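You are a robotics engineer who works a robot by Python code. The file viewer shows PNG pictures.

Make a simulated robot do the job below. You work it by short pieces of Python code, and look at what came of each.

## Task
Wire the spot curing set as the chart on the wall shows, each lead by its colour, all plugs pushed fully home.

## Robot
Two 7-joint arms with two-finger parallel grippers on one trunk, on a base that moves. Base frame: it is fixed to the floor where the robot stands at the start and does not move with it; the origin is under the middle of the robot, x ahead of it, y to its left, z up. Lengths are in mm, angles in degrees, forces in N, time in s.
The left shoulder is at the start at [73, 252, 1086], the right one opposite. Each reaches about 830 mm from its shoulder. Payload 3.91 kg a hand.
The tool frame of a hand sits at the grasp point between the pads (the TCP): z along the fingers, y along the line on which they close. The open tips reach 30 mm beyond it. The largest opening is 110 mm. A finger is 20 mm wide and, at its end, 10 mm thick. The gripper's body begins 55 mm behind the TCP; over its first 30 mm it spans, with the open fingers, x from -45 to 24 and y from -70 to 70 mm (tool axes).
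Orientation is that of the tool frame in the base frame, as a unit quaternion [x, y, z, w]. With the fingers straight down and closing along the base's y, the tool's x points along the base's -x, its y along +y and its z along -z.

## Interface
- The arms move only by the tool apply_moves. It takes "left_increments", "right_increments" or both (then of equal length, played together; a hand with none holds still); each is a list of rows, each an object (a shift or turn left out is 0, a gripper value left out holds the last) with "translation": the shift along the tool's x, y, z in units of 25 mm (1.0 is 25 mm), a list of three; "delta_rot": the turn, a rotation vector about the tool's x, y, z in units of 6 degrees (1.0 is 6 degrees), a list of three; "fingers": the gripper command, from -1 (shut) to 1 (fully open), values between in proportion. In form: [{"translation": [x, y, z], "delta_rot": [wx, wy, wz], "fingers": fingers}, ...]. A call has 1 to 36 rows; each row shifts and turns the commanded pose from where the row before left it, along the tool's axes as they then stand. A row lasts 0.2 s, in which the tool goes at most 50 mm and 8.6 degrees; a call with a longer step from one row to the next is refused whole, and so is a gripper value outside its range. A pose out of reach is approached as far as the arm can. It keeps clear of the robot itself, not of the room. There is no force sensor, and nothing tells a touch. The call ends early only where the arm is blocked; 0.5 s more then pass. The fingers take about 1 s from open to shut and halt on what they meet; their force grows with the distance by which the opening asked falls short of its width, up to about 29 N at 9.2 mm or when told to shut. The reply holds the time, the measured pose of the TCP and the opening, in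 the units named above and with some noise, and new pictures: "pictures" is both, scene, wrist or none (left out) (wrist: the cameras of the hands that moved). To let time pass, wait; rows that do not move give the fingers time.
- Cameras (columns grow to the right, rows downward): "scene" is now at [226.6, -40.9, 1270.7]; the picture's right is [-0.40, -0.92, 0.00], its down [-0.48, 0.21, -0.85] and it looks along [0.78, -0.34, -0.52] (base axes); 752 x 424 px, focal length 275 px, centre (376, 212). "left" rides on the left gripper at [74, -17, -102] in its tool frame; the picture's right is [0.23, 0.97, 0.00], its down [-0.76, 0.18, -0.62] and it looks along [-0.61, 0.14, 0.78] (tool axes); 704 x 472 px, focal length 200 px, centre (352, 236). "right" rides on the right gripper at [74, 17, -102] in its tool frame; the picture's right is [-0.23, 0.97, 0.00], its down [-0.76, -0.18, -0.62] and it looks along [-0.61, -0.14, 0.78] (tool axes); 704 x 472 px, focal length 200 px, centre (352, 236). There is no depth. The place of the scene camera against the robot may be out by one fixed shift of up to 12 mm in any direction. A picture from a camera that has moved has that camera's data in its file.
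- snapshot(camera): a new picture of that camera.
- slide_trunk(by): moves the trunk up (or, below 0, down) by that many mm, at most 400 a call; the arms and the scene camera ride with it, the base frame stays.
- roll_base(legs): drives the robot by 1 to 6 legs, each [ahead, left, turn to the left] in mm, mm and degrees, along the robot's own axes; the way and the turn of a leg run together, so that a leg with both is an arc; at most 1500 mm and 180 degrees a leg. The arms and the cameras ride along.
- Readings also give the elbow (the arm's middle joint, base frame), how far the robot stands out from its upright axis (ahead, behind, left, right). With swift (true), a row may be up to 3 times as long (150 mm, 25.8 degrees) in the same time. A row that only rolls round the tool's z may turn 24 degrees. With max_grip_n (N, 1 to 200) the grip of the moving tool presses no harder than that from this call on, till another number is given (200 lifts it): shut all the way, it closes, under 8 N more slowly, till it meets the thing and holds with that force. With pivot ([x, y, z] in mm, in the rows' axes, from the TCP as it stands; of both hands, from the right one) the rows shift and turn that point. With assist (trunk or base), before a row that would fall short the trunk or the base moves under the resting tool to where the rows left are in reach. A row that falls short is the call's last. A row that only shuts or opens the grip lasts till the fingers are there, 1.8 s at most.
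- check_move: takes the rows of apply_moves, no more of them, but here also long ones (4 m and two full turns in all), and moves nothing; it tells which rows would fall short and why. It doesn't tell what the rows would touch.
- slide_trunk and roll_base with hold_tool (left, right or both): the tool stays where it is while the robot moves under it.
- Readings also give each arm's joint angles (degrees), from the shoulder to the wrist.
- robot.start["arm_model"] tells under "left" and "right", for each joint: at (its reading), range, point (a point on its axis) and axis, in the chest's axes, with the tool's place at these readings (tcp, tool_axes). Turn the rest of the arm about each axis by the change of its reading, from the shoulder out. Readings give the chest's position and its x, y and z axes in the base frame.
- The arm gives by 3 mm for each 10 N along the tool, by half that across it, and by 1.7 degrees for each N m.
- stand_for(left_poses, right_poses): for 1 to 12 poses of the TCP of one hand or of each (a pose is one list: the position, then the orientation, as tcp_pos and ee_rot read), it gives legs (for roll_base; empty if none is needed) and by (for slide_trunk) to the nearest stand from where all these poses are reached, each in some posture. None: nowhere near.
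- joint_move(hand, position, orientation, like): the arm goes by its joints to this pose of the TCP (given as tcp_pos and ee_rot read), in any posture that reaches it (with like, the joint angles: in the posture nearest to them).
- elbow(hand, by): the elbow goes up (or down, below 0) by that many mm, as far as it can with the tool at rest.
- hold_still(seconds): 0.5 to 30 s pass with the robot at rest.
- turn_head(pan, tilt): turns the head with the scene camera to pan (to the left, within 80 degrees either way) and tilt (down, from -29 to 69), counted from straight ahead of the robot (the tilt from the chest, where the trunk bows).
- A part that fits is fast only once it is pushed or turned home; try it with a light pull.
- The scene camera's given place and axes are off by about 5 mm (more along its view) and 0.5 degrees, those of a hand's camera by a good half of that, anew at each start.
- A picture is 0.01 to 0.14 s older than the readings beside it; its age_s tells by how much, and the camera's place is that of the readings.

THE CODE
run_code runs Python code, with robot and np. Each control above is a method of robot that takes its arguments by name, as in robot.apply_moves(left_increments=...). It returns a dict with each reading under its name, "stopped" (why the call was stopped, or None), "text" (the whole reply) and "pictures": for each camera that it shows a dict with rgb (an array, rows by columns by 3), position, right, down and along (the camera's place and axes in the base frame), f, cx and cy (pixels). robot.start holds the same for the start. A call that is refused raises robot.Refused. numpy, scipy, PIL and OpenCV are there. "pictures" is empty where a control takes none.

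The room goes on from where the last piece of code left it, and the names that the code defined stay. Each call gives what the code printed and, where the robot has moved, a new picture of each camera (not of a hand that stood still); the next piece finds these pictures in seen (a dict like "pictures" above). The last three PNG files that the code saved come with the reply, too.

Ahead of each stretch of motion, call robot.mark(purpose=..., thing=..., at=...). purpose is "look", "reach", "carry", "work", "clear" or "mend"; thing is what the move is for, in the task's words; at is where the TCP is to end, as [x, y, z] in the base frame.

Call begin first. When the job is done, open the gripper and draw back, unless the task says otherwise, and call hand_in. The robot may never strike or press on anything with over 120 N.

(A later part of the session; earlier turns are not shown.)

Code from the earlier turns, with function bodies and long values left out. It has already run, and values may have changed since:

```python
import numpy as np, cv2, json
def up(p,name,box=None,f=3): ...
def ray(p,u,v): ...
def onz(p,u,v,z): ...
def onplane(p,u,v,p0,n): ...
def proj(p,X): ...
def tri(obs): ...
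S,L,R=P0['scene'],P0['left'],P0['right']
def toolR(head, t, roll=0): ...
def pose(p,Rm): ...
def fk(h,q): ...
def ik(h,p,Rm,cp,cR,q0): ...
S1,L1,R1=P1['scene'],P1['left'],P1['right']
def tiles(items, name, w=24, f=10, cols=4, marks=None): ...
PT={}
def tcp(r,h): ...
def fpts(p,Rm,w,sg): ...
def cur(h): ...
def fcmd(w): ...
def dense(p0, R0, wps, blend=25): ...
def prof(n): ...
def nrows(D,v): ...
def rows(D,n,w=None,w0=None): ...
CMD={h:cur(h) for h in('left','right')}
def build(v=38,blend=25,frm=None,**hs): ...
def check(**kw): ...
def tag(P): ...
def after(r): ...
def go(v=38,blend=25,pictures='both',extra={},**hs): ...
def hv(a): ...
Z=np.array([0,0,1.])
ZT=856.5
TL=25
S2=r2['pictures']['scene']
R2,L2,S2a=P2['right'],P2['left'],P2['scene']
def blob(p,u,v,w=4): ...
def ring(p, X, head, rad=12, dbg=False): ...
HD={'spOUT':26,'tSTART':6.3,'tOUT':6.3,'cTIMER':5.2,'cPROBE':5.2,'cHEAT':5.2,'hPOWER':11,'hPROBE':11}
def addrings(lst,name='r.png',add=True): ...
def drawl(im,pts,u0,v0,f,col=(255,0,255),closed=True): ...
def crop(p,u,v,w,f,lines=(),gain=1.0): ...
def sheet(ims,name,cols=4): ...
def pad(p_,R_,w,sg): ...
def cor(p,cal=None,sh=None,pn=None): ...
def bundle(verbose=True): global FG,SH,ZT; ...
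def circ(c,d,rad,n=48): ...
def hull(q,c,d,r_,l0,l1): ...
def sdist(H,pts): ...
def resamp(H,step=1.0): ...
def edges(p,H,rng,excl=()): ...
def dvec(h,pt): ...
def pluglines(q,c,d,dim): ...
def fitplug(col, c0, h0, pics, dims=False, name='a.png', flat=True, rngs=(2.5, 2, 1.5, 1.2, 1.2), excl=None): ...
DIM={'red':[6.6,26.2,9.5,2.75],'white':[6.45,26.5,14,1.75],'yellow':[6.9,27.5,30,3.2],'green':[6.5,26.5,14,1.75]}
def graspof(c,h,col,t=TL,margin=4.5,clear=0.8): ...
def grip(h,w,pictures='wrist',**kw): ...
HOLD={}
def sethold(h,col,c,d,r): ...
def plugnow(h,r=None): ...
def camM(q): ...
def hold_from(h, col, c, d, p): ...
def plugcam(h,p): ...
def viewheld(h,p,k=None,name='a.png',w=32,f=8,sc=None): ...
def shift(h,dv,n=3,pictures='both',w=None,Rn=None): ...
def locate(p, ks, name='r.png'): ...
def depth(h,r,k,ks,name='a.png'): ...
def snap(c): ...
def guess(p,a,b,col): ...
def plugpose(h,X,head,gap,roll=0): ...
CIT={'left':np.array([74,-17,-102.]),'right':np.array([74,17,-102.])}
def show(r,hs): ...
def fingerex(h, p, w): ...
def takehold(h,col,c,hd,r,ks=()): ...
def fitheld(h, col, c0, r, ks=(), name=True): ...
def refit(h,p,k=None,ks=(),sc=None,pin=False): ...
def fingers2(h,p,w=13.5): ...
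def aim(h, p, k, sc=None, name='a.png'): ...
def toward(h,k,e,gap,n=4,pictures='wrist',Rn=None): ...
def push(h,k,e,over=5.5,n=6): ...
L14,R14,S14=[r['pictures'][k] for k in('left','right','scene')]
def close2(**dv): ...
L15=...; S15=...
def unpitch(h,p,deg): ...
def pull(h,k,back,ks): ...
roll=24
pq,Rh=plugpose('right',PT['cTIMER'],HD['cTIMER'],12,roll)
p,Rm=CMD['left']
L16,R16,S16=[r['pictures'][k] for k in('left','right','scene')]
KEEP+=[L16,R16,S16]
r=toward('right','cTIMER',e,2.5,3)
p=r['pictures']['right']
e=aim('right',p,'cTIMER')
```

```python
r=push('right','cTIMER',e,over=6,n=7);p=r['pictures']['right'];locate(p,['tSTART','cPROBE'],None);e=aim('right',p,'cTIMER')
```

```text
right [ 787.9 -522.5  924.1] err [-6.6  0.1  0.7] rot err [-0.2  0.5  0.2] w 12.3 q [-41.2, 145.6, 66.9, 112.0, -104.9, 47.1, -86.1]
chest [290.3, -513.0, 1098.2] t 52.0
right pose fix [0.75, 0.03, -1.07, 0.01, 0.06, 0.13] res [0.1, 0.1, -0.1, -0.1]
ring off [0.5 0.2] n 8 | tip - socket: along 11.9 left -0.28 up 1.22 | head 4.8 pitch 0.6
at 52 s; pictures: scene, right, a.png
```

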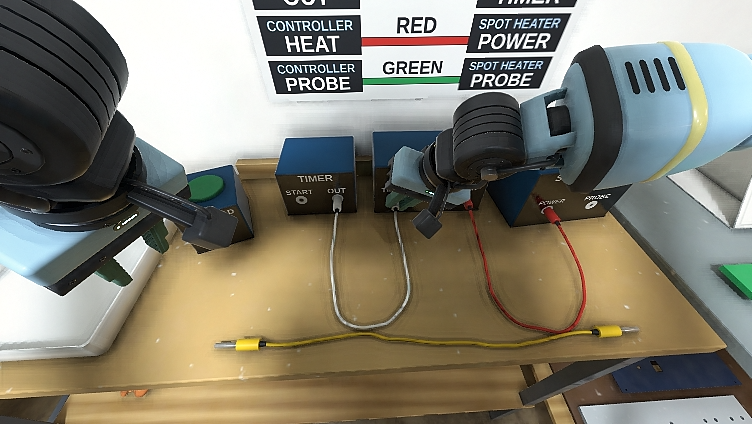

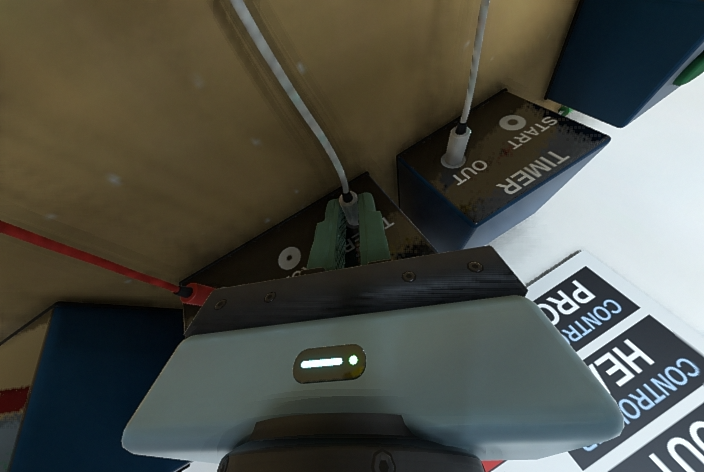

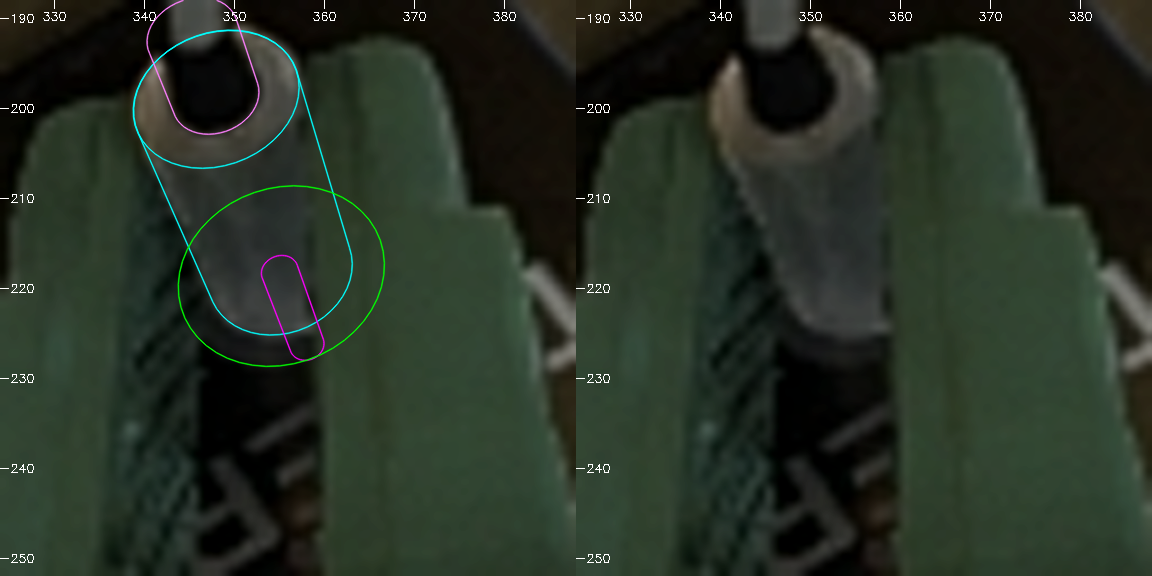

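```python
r=pull('right','cTIMER',8.3,['tSTART','cPROBE'])
S17=snap('scene');locate(S17,['tSTART'],None);L17=snap('left')
DIM['yellow'][:2]=[7.1,27.5]
c0,h0=guess(S17,(259,344.5),(236,345),'yellow');cYL,hYL,_,i1=fitplug('yellow',c0,h0,[S17],name=None,dims=True)
c0,h0=guess(S17,(599,332),(621,331),'yellow');cYR,hYR,_,i2=fitplug('yellow',c0,h0,[S17],name=None,dims=True)
sheet(i1+i2,'b.png')
```

```text
right [ 787.5 -522.4  924.3] err [1.3 0.9 0.9] rot err [ 0.   0.1 -0.3] w 12.3 q [-41.0, 145.5, 66.7, 113.0, -106.7, 47.3, -84.1]
chest [292.4, -512.9, 1097.0] t 52.8
right pose fix [0.07, -0.22, -0.58, 0.02, 0.02, 0.03] res [0.1, 0.0, -0.1, -0.0]
ring off [0.4 0.5] n 9 | tip - socket: along 12.0 left -0.36 up 0.97 | head 4.4 pitch 1.1
scene pose fix [-0.16, 0.06, -0.04, -0.01, -0.03, -0.0] res [-0.0, 0.0]
yellow rear [ 565.1 -337.7  867.1] head 93.2 pitch -0.0 r 6.37 len 25.9
yellow rear [ 605.  -782.1  867.3] head -84.1 pitch -0.0 r 6.47 len 28.2
at 53 s; pictures: scene, a.png, b.png
```

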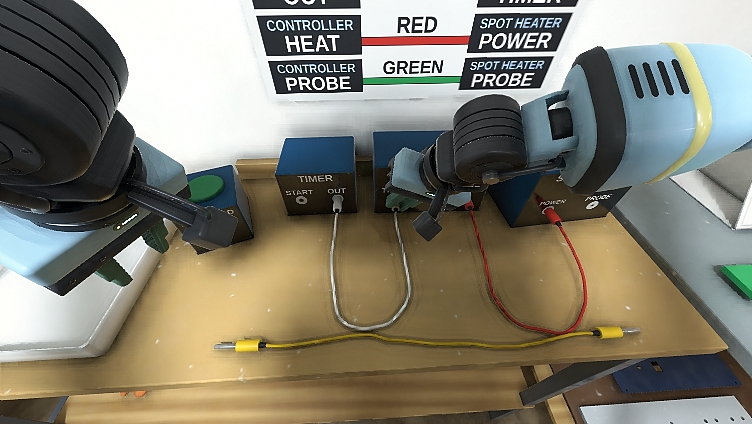

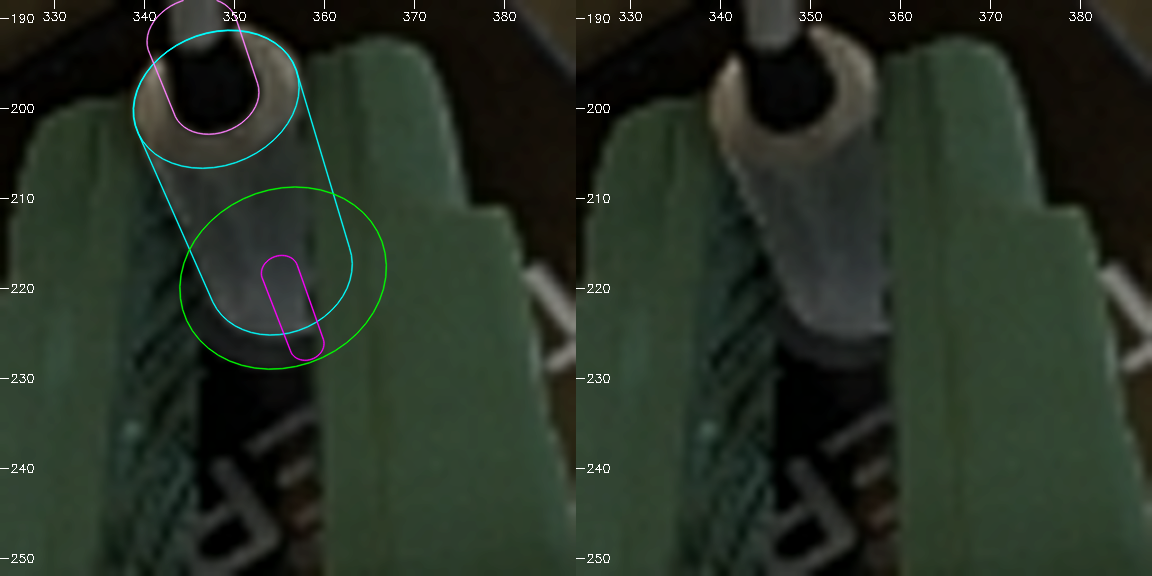

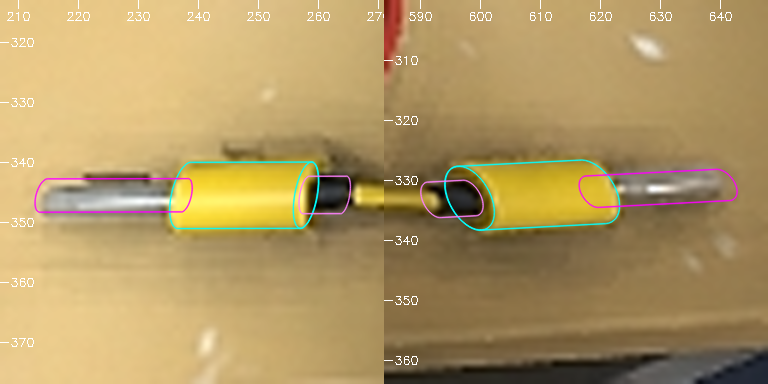

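```python
it=[(S,457,47.5),(S,449.5,130.5),(S,482,126),(S17,460,88),(S17,543,86),(S17,276,92),(S17,363,90),(S1,177,211),(S1,261,199),(S1,352,183),(L,86,337),(L,24,334)]
tiles(it,'a.png',w=14,f=12,cols=4)
up(S17,'b.png',(0,150,300,260),5)
```

```text
at 53 s; pictures: a.png, b.png
```

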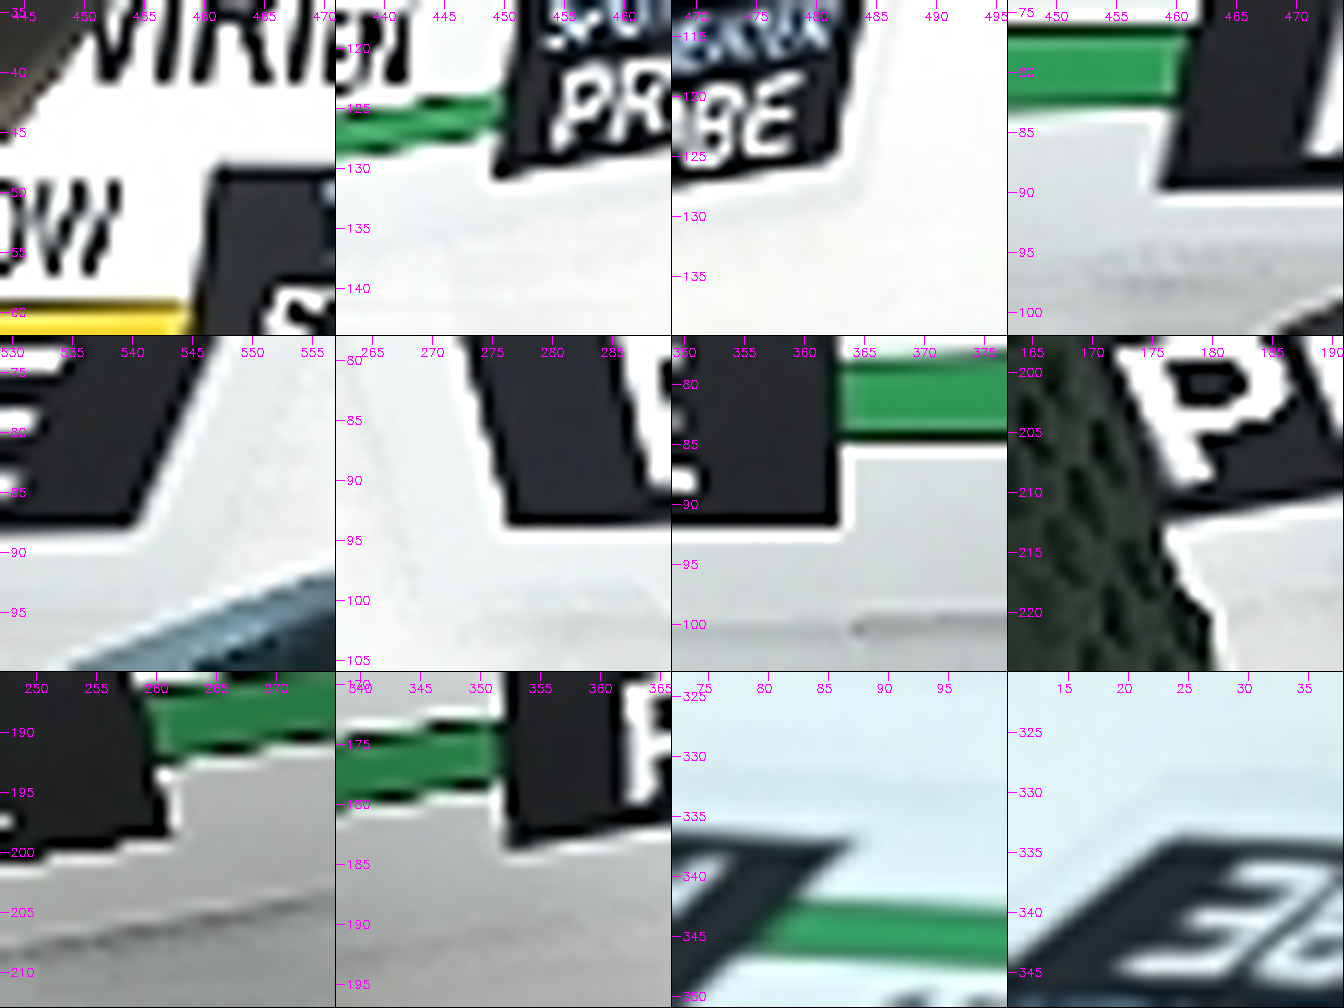

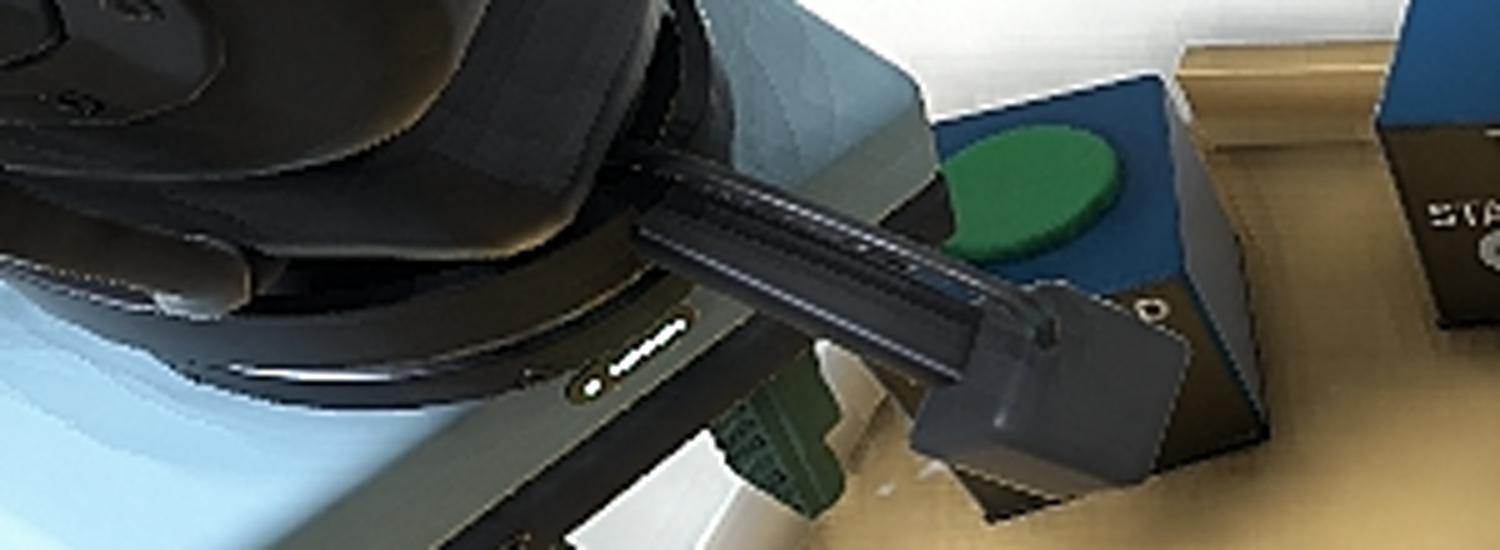

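```python
def T(*o): 
    X,e=tri([(cor(p),u,v) for p,u,v in o]);print(X,e);return X
w1=T((S,449.1,130.9),(S17,458.4,89.9),(S1,352.2,183.6),(L,87,337))
w2=T((S,481.8,125.4),(S17,540.3,88),(L,24,333.8))
print('bench back edge',[onz(cor(S),u,v,ZT) for u,v in [(27,290.7),(100,271),(195,245.5),(300,216)]])
print('bench back edge S2',[onz(cor(S2),u,v,ZT) for u,v in [(10,181),(60,181)]])
print('bench front edge',[onz(cor(S2),u,v,ZT) for u,v in [(10,391),(300,375),(727,347)]])
a,b=onz(cor(S2),10,391,ZT),onz(cor(S2),727,347,ZT);BH=np.degrees(np.arctan2(b[0]-a[0],a[1]-b[1]));print('bench heading',BH)
nW=hv(BH);print('wall d',w1@nW,w2@nW,'front edge d',a@nW)
c0,h0=guess(S,(96,277),(77,282.5),'green');DIM['green'][:2]=[6.8,26.5]
tiles([(S,86,279),(S,314,217),(S2,172,186),(L1,560,297),(L15,690,304),(R,590,259),(R16,550,125),(S1,5,353)],'a.png',w=16,f=11)
for nm,p,u,v in [('gL rear',S,96,277),('gL front',S,77,282.5),('gL tip',S,69,284.3),('gR rear',S,310.5,218.3),('back edge',S,300,216),('back edge',S,100,271)]:
    X=onz(cor(p),u,v,ZT+(7 if nm[0]=='g' else 0));print(nm,X,'to wall',round(w1@nW-X@nW,1))
```

```text
[ 956.9 -614.5 1034.3] [[0.2, -0.1], [0.1, -0.1], [-0.1, 0.2], [0.4, -0.1]]
[ 975.2 -763.8 1033.9] [[-0.3, -0.1], [0.0, -0.0], [-0.3, -0.3]]
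bench back edge [array([838.5, 428.3, 860.8]), array([851.6, 320.7, 860.8]), array([871.9, 148.2, 860.8]), array([ 908.6, -104.5,  860.8])]
bench back edge S2 [array([857.5, 293.2, 860.8]), array([863.5, 189.5, 860.8])]
bench front edge [array([501.9, -65.1, 860.8]), array([ 536.4, -398.8,  860.8]), array([ 598. , -944.9,  860.8])]
bench heading 6.23604800647314
wall d 884.5323488044876 886.4589179505341 front edge d 491.84919254924796
gL rear [822.4 315.2 867.8] to wall 32.8
gL front [818.  343.2 867.8] to wall 34.1
gL tip [818.  355.3 867.8] to wall 32.8
gR rear [ 873.9 -127.4  867.8] to wall 29.7
back edge [ 908.6 -104.5  860.8] to wall -7.3
back edge [851.6 320.7 860.8] to wall 3.2
at 53 s; pictures: a.png
```

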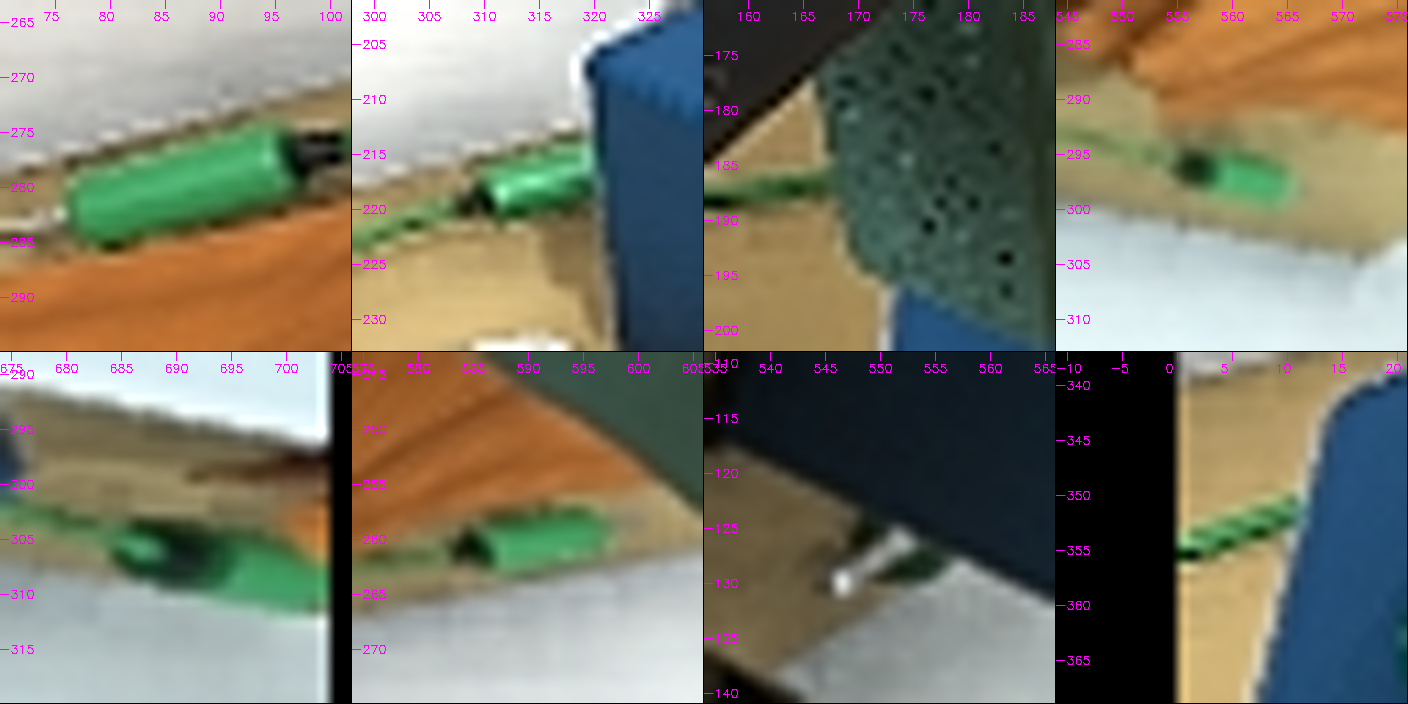

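```python
def trace(p,u0,u1,v0,v1,step=8):
    im=p['rgb'].astype(float);g=im[...,1]-im[...,0];out=[]
    for u in range(u0,u1,step):
        vc=v0+(v1-v0)*(u-u0)/(u1-u0);a,b=int(vc-10),int(vc+10);col=np.clip(g[a:b,u]-10,0,None)
        if col.sum()>20: out.append((u+.5,(col*(np.arange(a,b)+.5)).sum()/col.sum()))
    return out
BH=6.9;nW=hv(BH);DW=float(w1@nW)+0;print(DW,w2@nW)
for p,tr in((S,trace(S,196,308,250,222)),(S2,trace(S2,4,165,187,187,10))):
    for u,v in tr:
        X=onz(cor(p),u,v,ZT+2);print(X,round(DW-X@nW))
    print()
print('tray back',[(onz(cor(S2),u,v,ZT+35),round(DW-onz(cor(S2),u,v,ZT+35)@nW)) for u,v in [(35,213),(168,209)]])
# gripper outline overlay
def boxl(q,p_,R_,xr,yr,zr):
    C=np.array([[x,y,z] for x in xr for y in yr for z in zr]);uv=proj(q,p_+C@R_.T)
    return [(uv[[a,b]],(255,0,255),False) for a,b in[(0,1),(2,3),(4,5),(6,7),(0,2),(1,3),(4,6),(5,7),(0,4),(1,5),(2,6),(3,7)]]
ims=[]
for Ps,Ph,h,(u,v) in((S2,L2,'left',(130,130)),(S14,L14,'left',(340,260)),(S14,R14,'right',(650,270)),(S15,L15,'left',(320,190))):
    C={'left':np.array([[0.2279,0.9737,0],[-.7609,.1779,-.6239],[-.6074,.1423,.7815]]),'right':np.array([[-0.2286,0.9735,0],[-.7612,-.1786,-.6234],[-.6068,-.1428,.7819]])}[h]
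    R_=camM(Ph)@C;p_=Ph['position']-R_@CIT[h]
    ims.append(crop(Ps,u,v,128,3,boxl(cor(Ps),p_,R_,(-24,24),(-70,70),(-55,-110))))
sheet(ims,'a.png',2)
```

```text
876.1893685397512 876.3730689430681
[846.1 141.9 862.8] 19
[845.3 125.5 862.8] 22
[843.5  92.  862.8] 28
[845.   74.9 862.8] 28
[847.2  39.6 862.8] 30
[844.1  21.6 862.8] 36
[845.2   3.  862.8] 37
[849.4 -16.2 862.8] 35
[855.2 -36.1 862.8] 31
[860.9 -56.6 862.8] 28
[866.9 -77.8 862.8] 25
[873.8 -99.9 862.8] 21

[827.4 272.4 862.8] 22
[829.8 253.7 862.8] 22
[833.  235.8 862.8] 21
[836.1 217.6 862.8] 20
[840.  200.  862.8] 18
[845.3 183.6 862.8] 15
[850.3 145.3 862.8] 15
[869.6 139.5 862.8] -4
[864.5 113.8 862.8] 4
[858.5  87.7 862.8] 13
[847.6  58.4 862.8] 28
[855.9 -41.2 862.8] 31

tray back [(array([744.2,  99.3, 895.8]), 125), (array([ 766.2, -119.6,  895.8]), 130)]
at 53 s; pictures: a.png
```

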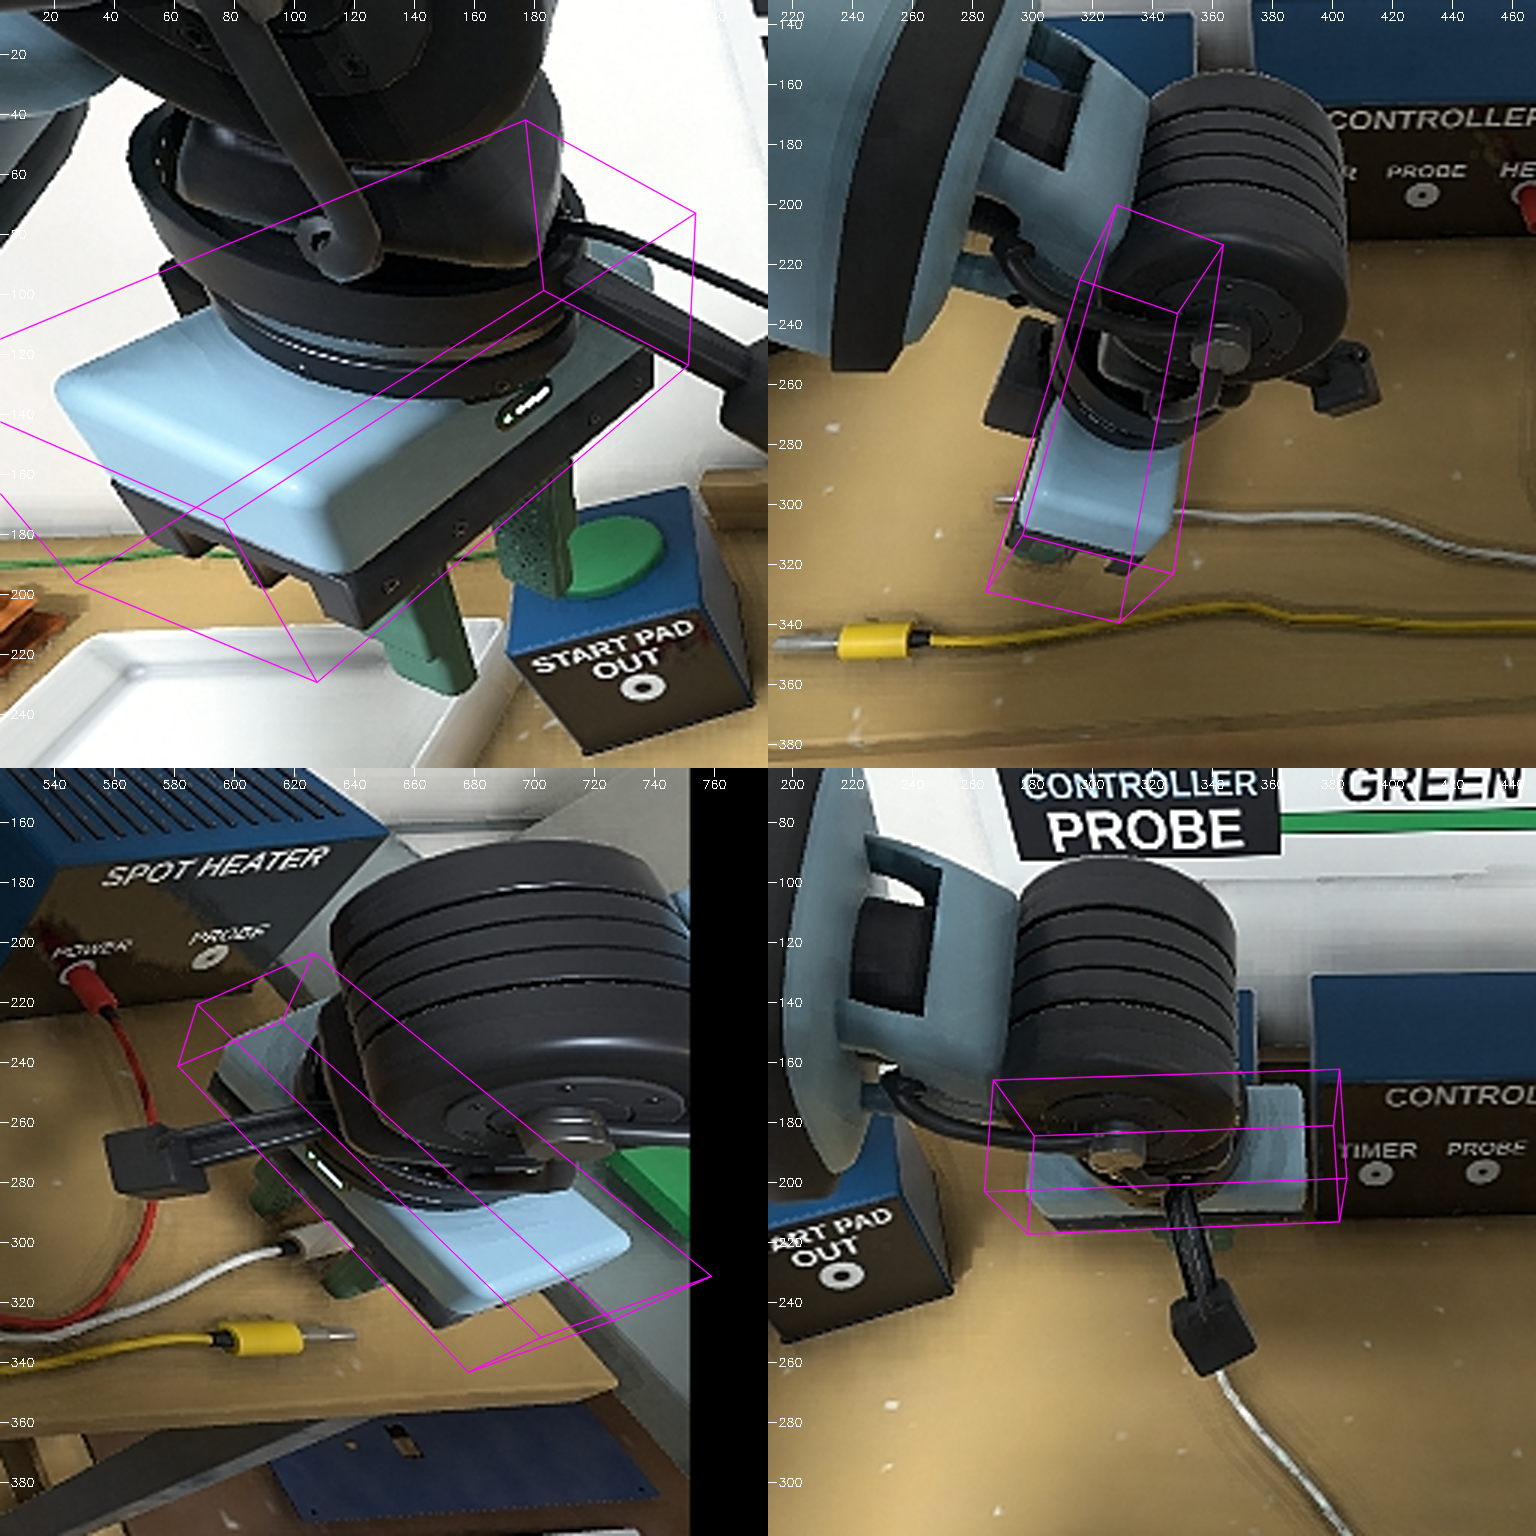

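```python
DIM['yellow'][:2]=[6.9,26.8]
hYL=94.5
GL,RgL=graspof(cYL,hYL,'yellow');GR,RgR=graspof(cYR,hYR,'yellow');p,Rm=CMD['right']
plan=dict(left=dict(wp=[(GL-RgL[:,2]*45+Z*25,RgL),(GL-RgL[:,2]*30,RgL),(GL+[1.5,-1,0],RgL)],w=32),
          right=dict(wp=[(p-Rm[:,2]*55,Rm),([640,-720,990],toolR(-60,TL)),(GR-RgR[:,2]*40,RgR),(GR+[-1,-1.5,0.3],RgR)],w=32))
check(**plan)
HOLD['left']=dict(col='yellow',c=np.array([10.5,1.2,22.3]),d=np.array([-.907,0,.421]))
print(onz(cor(S2),197,253,ZT),onz(cor(S2),253.5,237,ZT),onz(cor(L16),234,89,ZT),onz(cor(L16),297,149,ZT),onz(cor(L15),509,203,ZT),onz(cor(L15),620,203.5,ZT))
tiles([(L16,234,89),(L16,297,149),(L15,509,203),(L15,620,203.5),(S2,197,253),(S2,253.5,237),(L2,282,79),(L2,322,139)],'a.png',w=10,f=14)
```

```text
rows 18
every row is in reach
[ 702.8 -186.2  860.8] [ 740.8 -267.2  860.8] [ 740.9 -266.5  860.8] [ 700.4 -188.4  860.8] [ 739.7 -265.3  860.8] [ 701.5 -184.9  860.8]
at 53 s; pictures: scene, a.png
```

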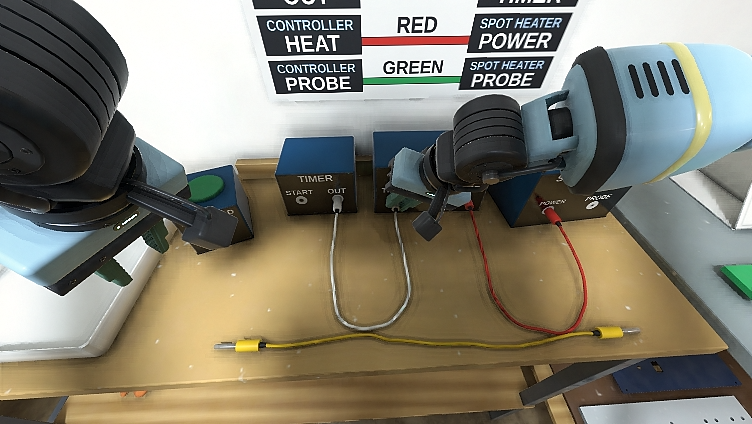

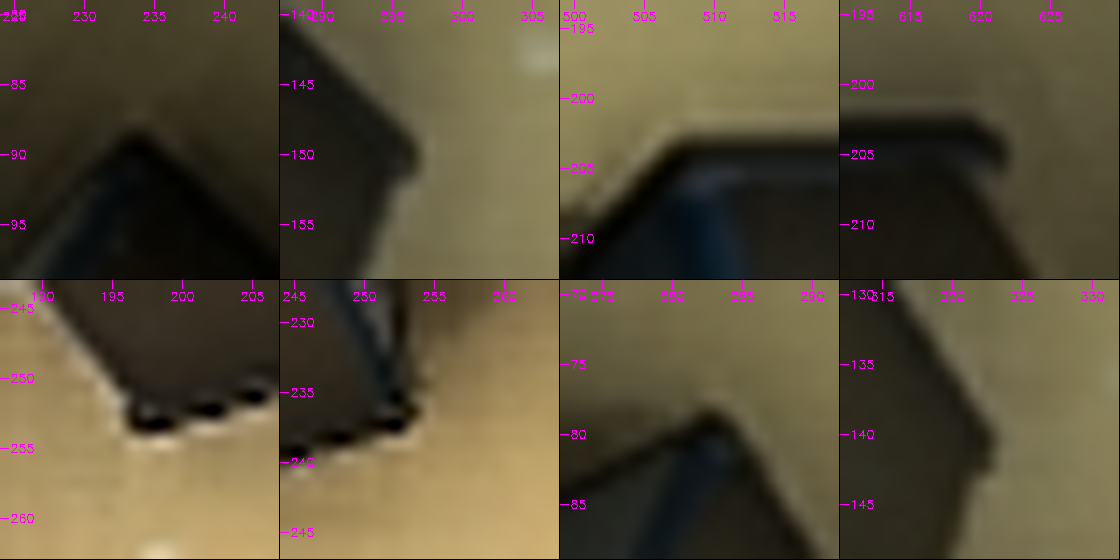

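```python
a,b=onz(cor(L15),509,203.3,ZT),onz(cor(L15),619,202.2,ZT);print(np.degrees(np.arctan2(a[0]-b[0],b[1]-a[1])))
a,b=onz(cor(L16),234.3,88.4,ZT),onz(cor(L16),296.3,148.3,ZT);print(np.degrees(np.arctan2(a[0]-b[0],b[1]-a[1])))
robot.mark(purpose='clear',thing='white lead',at=(p-Rm[:,2]*55).round().tolist())
grip('right',32,'none')
robot.mark(purpose='reach',thing='yellow lead',at=GR.round().tolist())
r=go(v=38,blend=20,**plan)
L18,R18,S18=[r['pictures'][k] for k in('left','right','scene')];KEEP+=[L18,R18,S18]
cYL,hYL,_,i1=fitplug('yellow',cYL,hYL,[L18],name=None);cYR,hYR,_,i2=fitplug('yellow',cYR,hYR,[R18],name=None)
sheet(i1+i2+[crop(L18,352,215,48,4),crop(R18,352,215,48,4),crop(S18,396,203,24,8,(),1.5),crop(S18,337,203,24,8,(),1.5)],'a.png',3)
print(graspof(cYL,hYL,'yellow')[0],graspof(cYR,hYR,'yellow')[0])
```

```text
26.996952515715595
26.838272576853143
right [ 786.4 -522.4  922.8] err [ 0.2  0.9 -0.6] rot err [-0.1  0.1 -0.3] w 32.3 q [-41.0, 145.4, 66.7, 113.2, -106.9, 47.3, -83.8]
chest [292.0, -512.9, 1097.0] t 53.5
left [ 565.9 -337.8  893. ] err [-0.6  0.4  0. ] rot err [ 0.1 -0.  -0.3] w 32.2 q [143.7, 18.6, -115.2, 127.9, -78.7, 88.3, 8.0]
right [ 604.1 -782.9  891.7] err [ 0.1  1.3 -1.6] rot err [ 0.2 -0.1  0. ] w 32.3 q [-24.3, 127.5, 46.3, 143.6, -91.3, 89.9, -4.6]
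chest [292.3, -512.0, 1094.5] t 57.6
yellow rear [ 565.3 -340.8  867.7] head 95.2 pitch 0.1 r 6.91 len 26.8
yellow rear [ 604.8 -782.3  867.7] head -83.0 pitch -0.0 r 6.9 len 26.8
[ 565.3 -340.3  893. ] [ 604.9 -782.8  893. ]
at 58 s; pictures: scene, right, left, a.png
```

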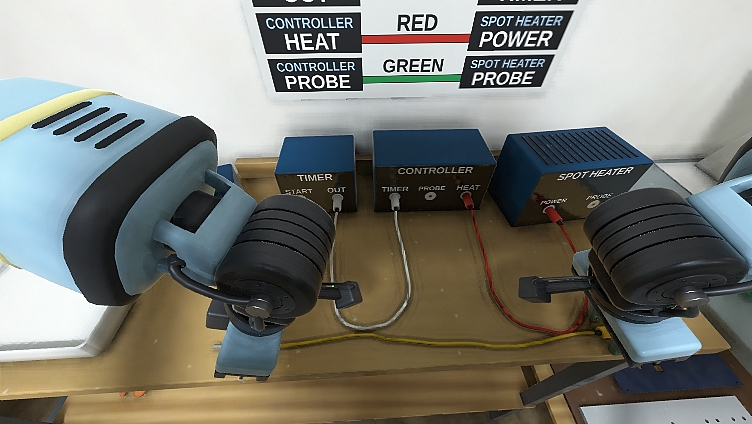

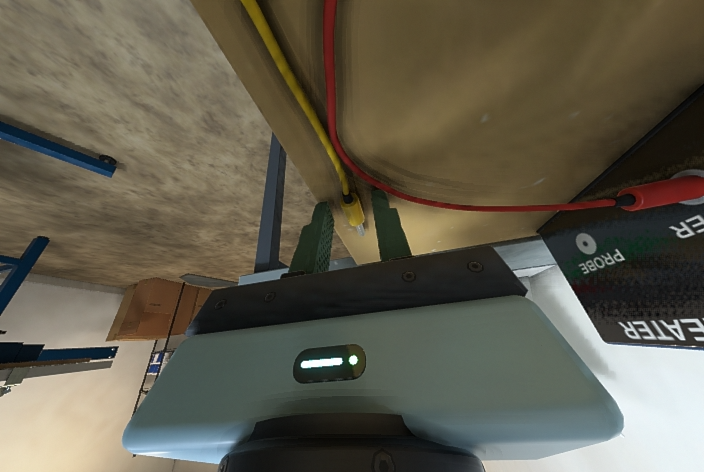

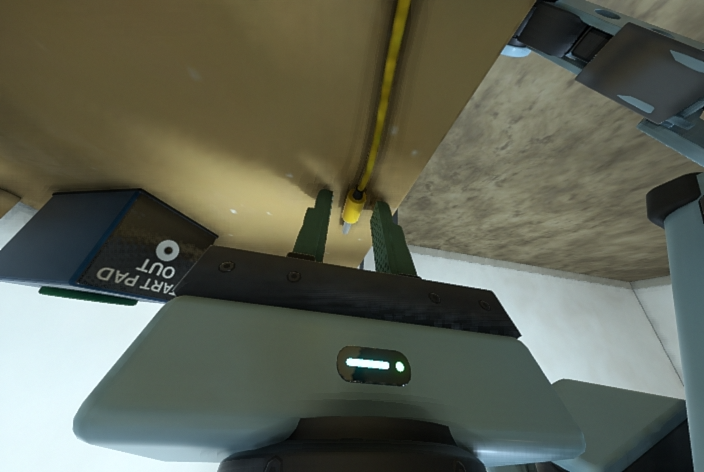

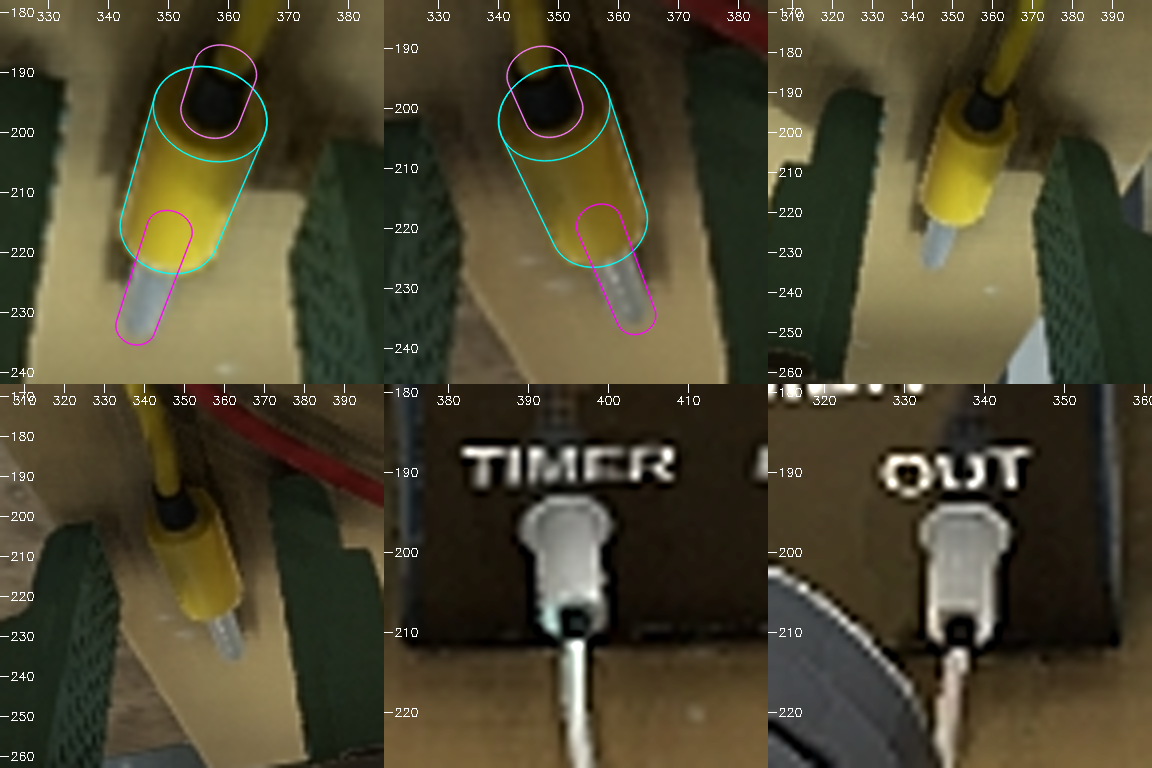

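```python
HD['spOUT']=26.7
r=close2(left=[-0.5,-2.2,-0.3],right=[0.6,0,0.3])
fitheld('left','yellow',cYL,r,['spOUT']);fitheld('right','yellow',cYR,r,['hPROBE'])
pq,Rh=plugpose('left',PT['spOUT'],HD['spOUT'],12,0);ph,_=plugpose('left',PT['spOUT'],HD['spOUT'],-36,0);print(pq,ph)
for yy,ro in((-560,22),(-590,20)):
    check(left=dict(wp=[(CMD['left'][0]+[3,0,42],toolR(85,TL)),(pq-hv(26.7)*22+Z*4,toolR(35,TL)),(pq,Rh),(ph,Rh)]),
          right=dict(wp=[(CMD['right'][0]+[-3,25,55],toolR(-78,TL)),([650,yy,985],toolR(-25,TL,ro))]))
```

```text
left [ 565.3 -340.   893.7] err [-0.8  0.4  1. ] rot err [ 0.1 -0.1  0.2] w 12.5 q [143.6, 18.2, -115.0, 127.7, -78.3, 88.3, 8.6]
right [ 605.8 -782.3  893.3] err [ 1.2  1.9 -0.3] rot err [ 0.2 -0.1  0. ] w 12.3 q [-24.2, 127.5, 46.4, 143.4, -91.2, 89.9, -4.8]
chest [292.3, -512.0, 1094.5] t 58.2
left pose fix [0.02, -0.7, 0.05, 0.03, 0.0, 0.03] res [0.0, -0.1]
left rear [ 564.6 -342.5  867.7] in tool [13.2  0.9 22.5] [-0.906, 0.0, 0.424]
right pose fix [0.0, 0.29, -0.01, -0.02, 0.0, 0.02] res [0.0, 0.0]
right rear [ 605.8 -782.7  867.7] in tool [10.4 -0.1 23.4] [-0.908, -0.0, 0.419]
[ 660.9 -258.6  926.2] [ 703.8 -237.   926.2]
rows 13
right hand would fall short: row 5 (row 5: joint 4 at its end (1 is at the shoulder); short by 9.0 mm and 3.0 degrees; another posture of the arm reaches the last pose; with assist the robot looks for a place from which the rows are in reach)
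rows 13
right hand would fall short: row 4 (row 4: joint 4 at its end (1 is at the shoulder); short by 8.0 mm and 3.0 degrees; another posture of the arm reaches the last pose; with assist the robot looks for a place from which the rows are in reach)
at 58 s; pictures: scene, right, left, g_left.png, g_right.png
```

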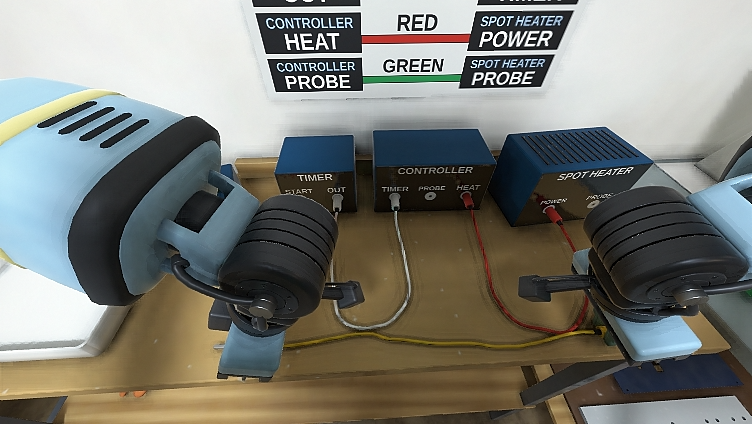

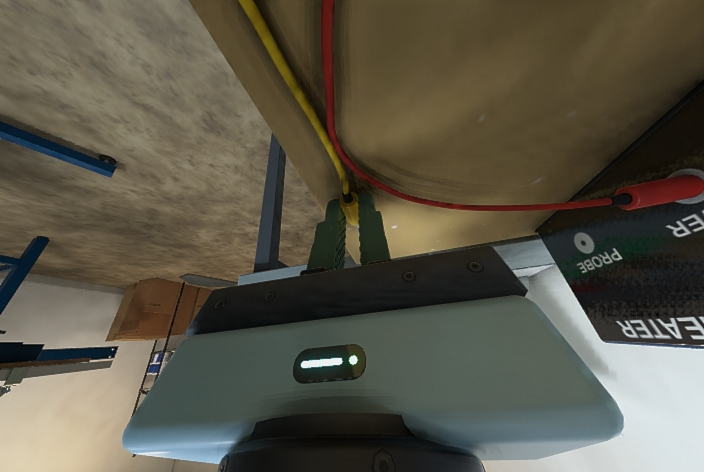

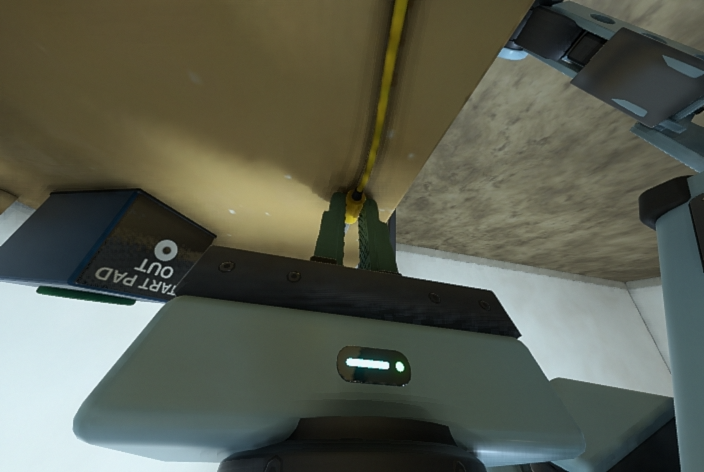

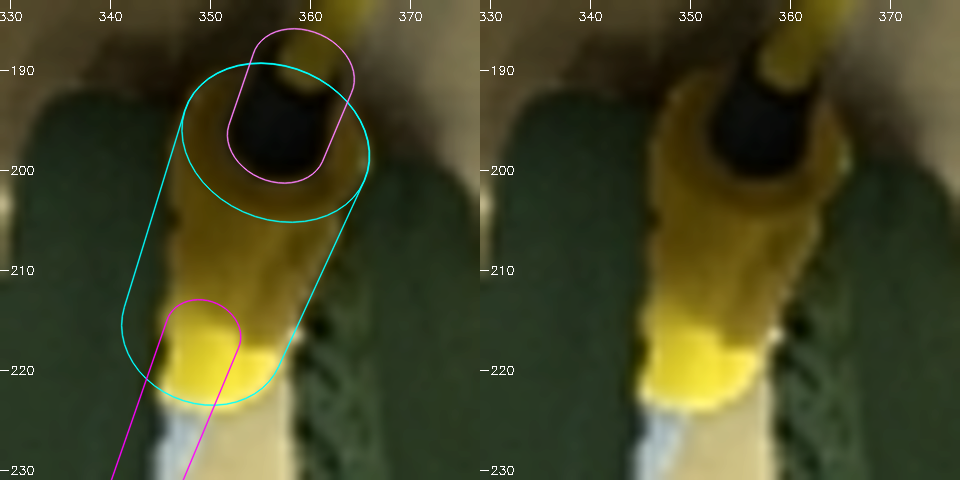

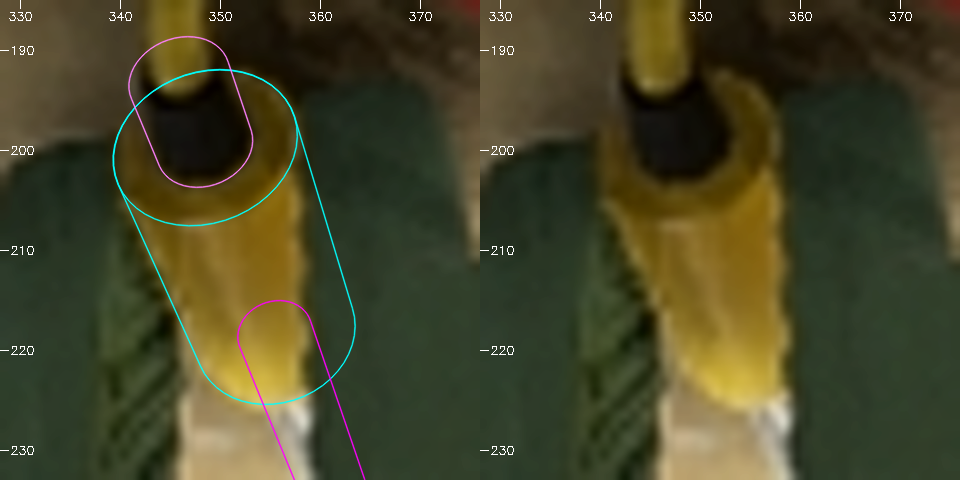

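```python
plan=dict(left=dict(wp=[(CMD['left'][0]+[3,-3,42],toolR(85,TL)),(pq-hv(26.7)*22+Z*4,toolR(35,TL)),(pq,Rh)]),
          right=dict(wp=[(CMD['right'][0]+[8,10,22],toolR(-82,TL)),(CMD['right'][0]+[40,70,65],toolR(-70,TL)),([690,-570,985],toolR(-25,TL,22))]))
b=build(v=30,**plan);t=robot.check_move(**b)['text'];print(t)
if 'every row' in t:
    robot.mark(purpose='carry',thing='yellow lead',at=pq.round().tolist())
    r=go(v=30,**plan);L19,R19,S19=[r['pictures'][k] for k in('left','right','scene')];KEEP+=[L19,R19,S19]
    e=aim('left',L19,'spOUT',sc=S19)
```

```text
every row is in reach
left [ 660.4 -258.9  926.4] err [-0.5 -0.3  0.2] rot err [-0.  -0.1  0.1] w 12.5 q [148.5, 42.9, -119.1, 132.1, -106.0, 76.6, -71.4]
right [ 690.  -568.1  985.3] err [0.  1.9 0.3] rot err [-0.3  0.2 -0.2] w 12.3 q [-28.8, 145.7, 70.8, 134.7, -106.3, 74.0, -38.5]
chest [291.7, -512.1, 1099.7] t 61.7
ring off [-0.1  0.4] n 19 | tip - socket: along -12.4 left -0.21 up 0.28 | head 26.7 pitch -0.0
at 62 s; pictures: scene, right, left, a.png
```

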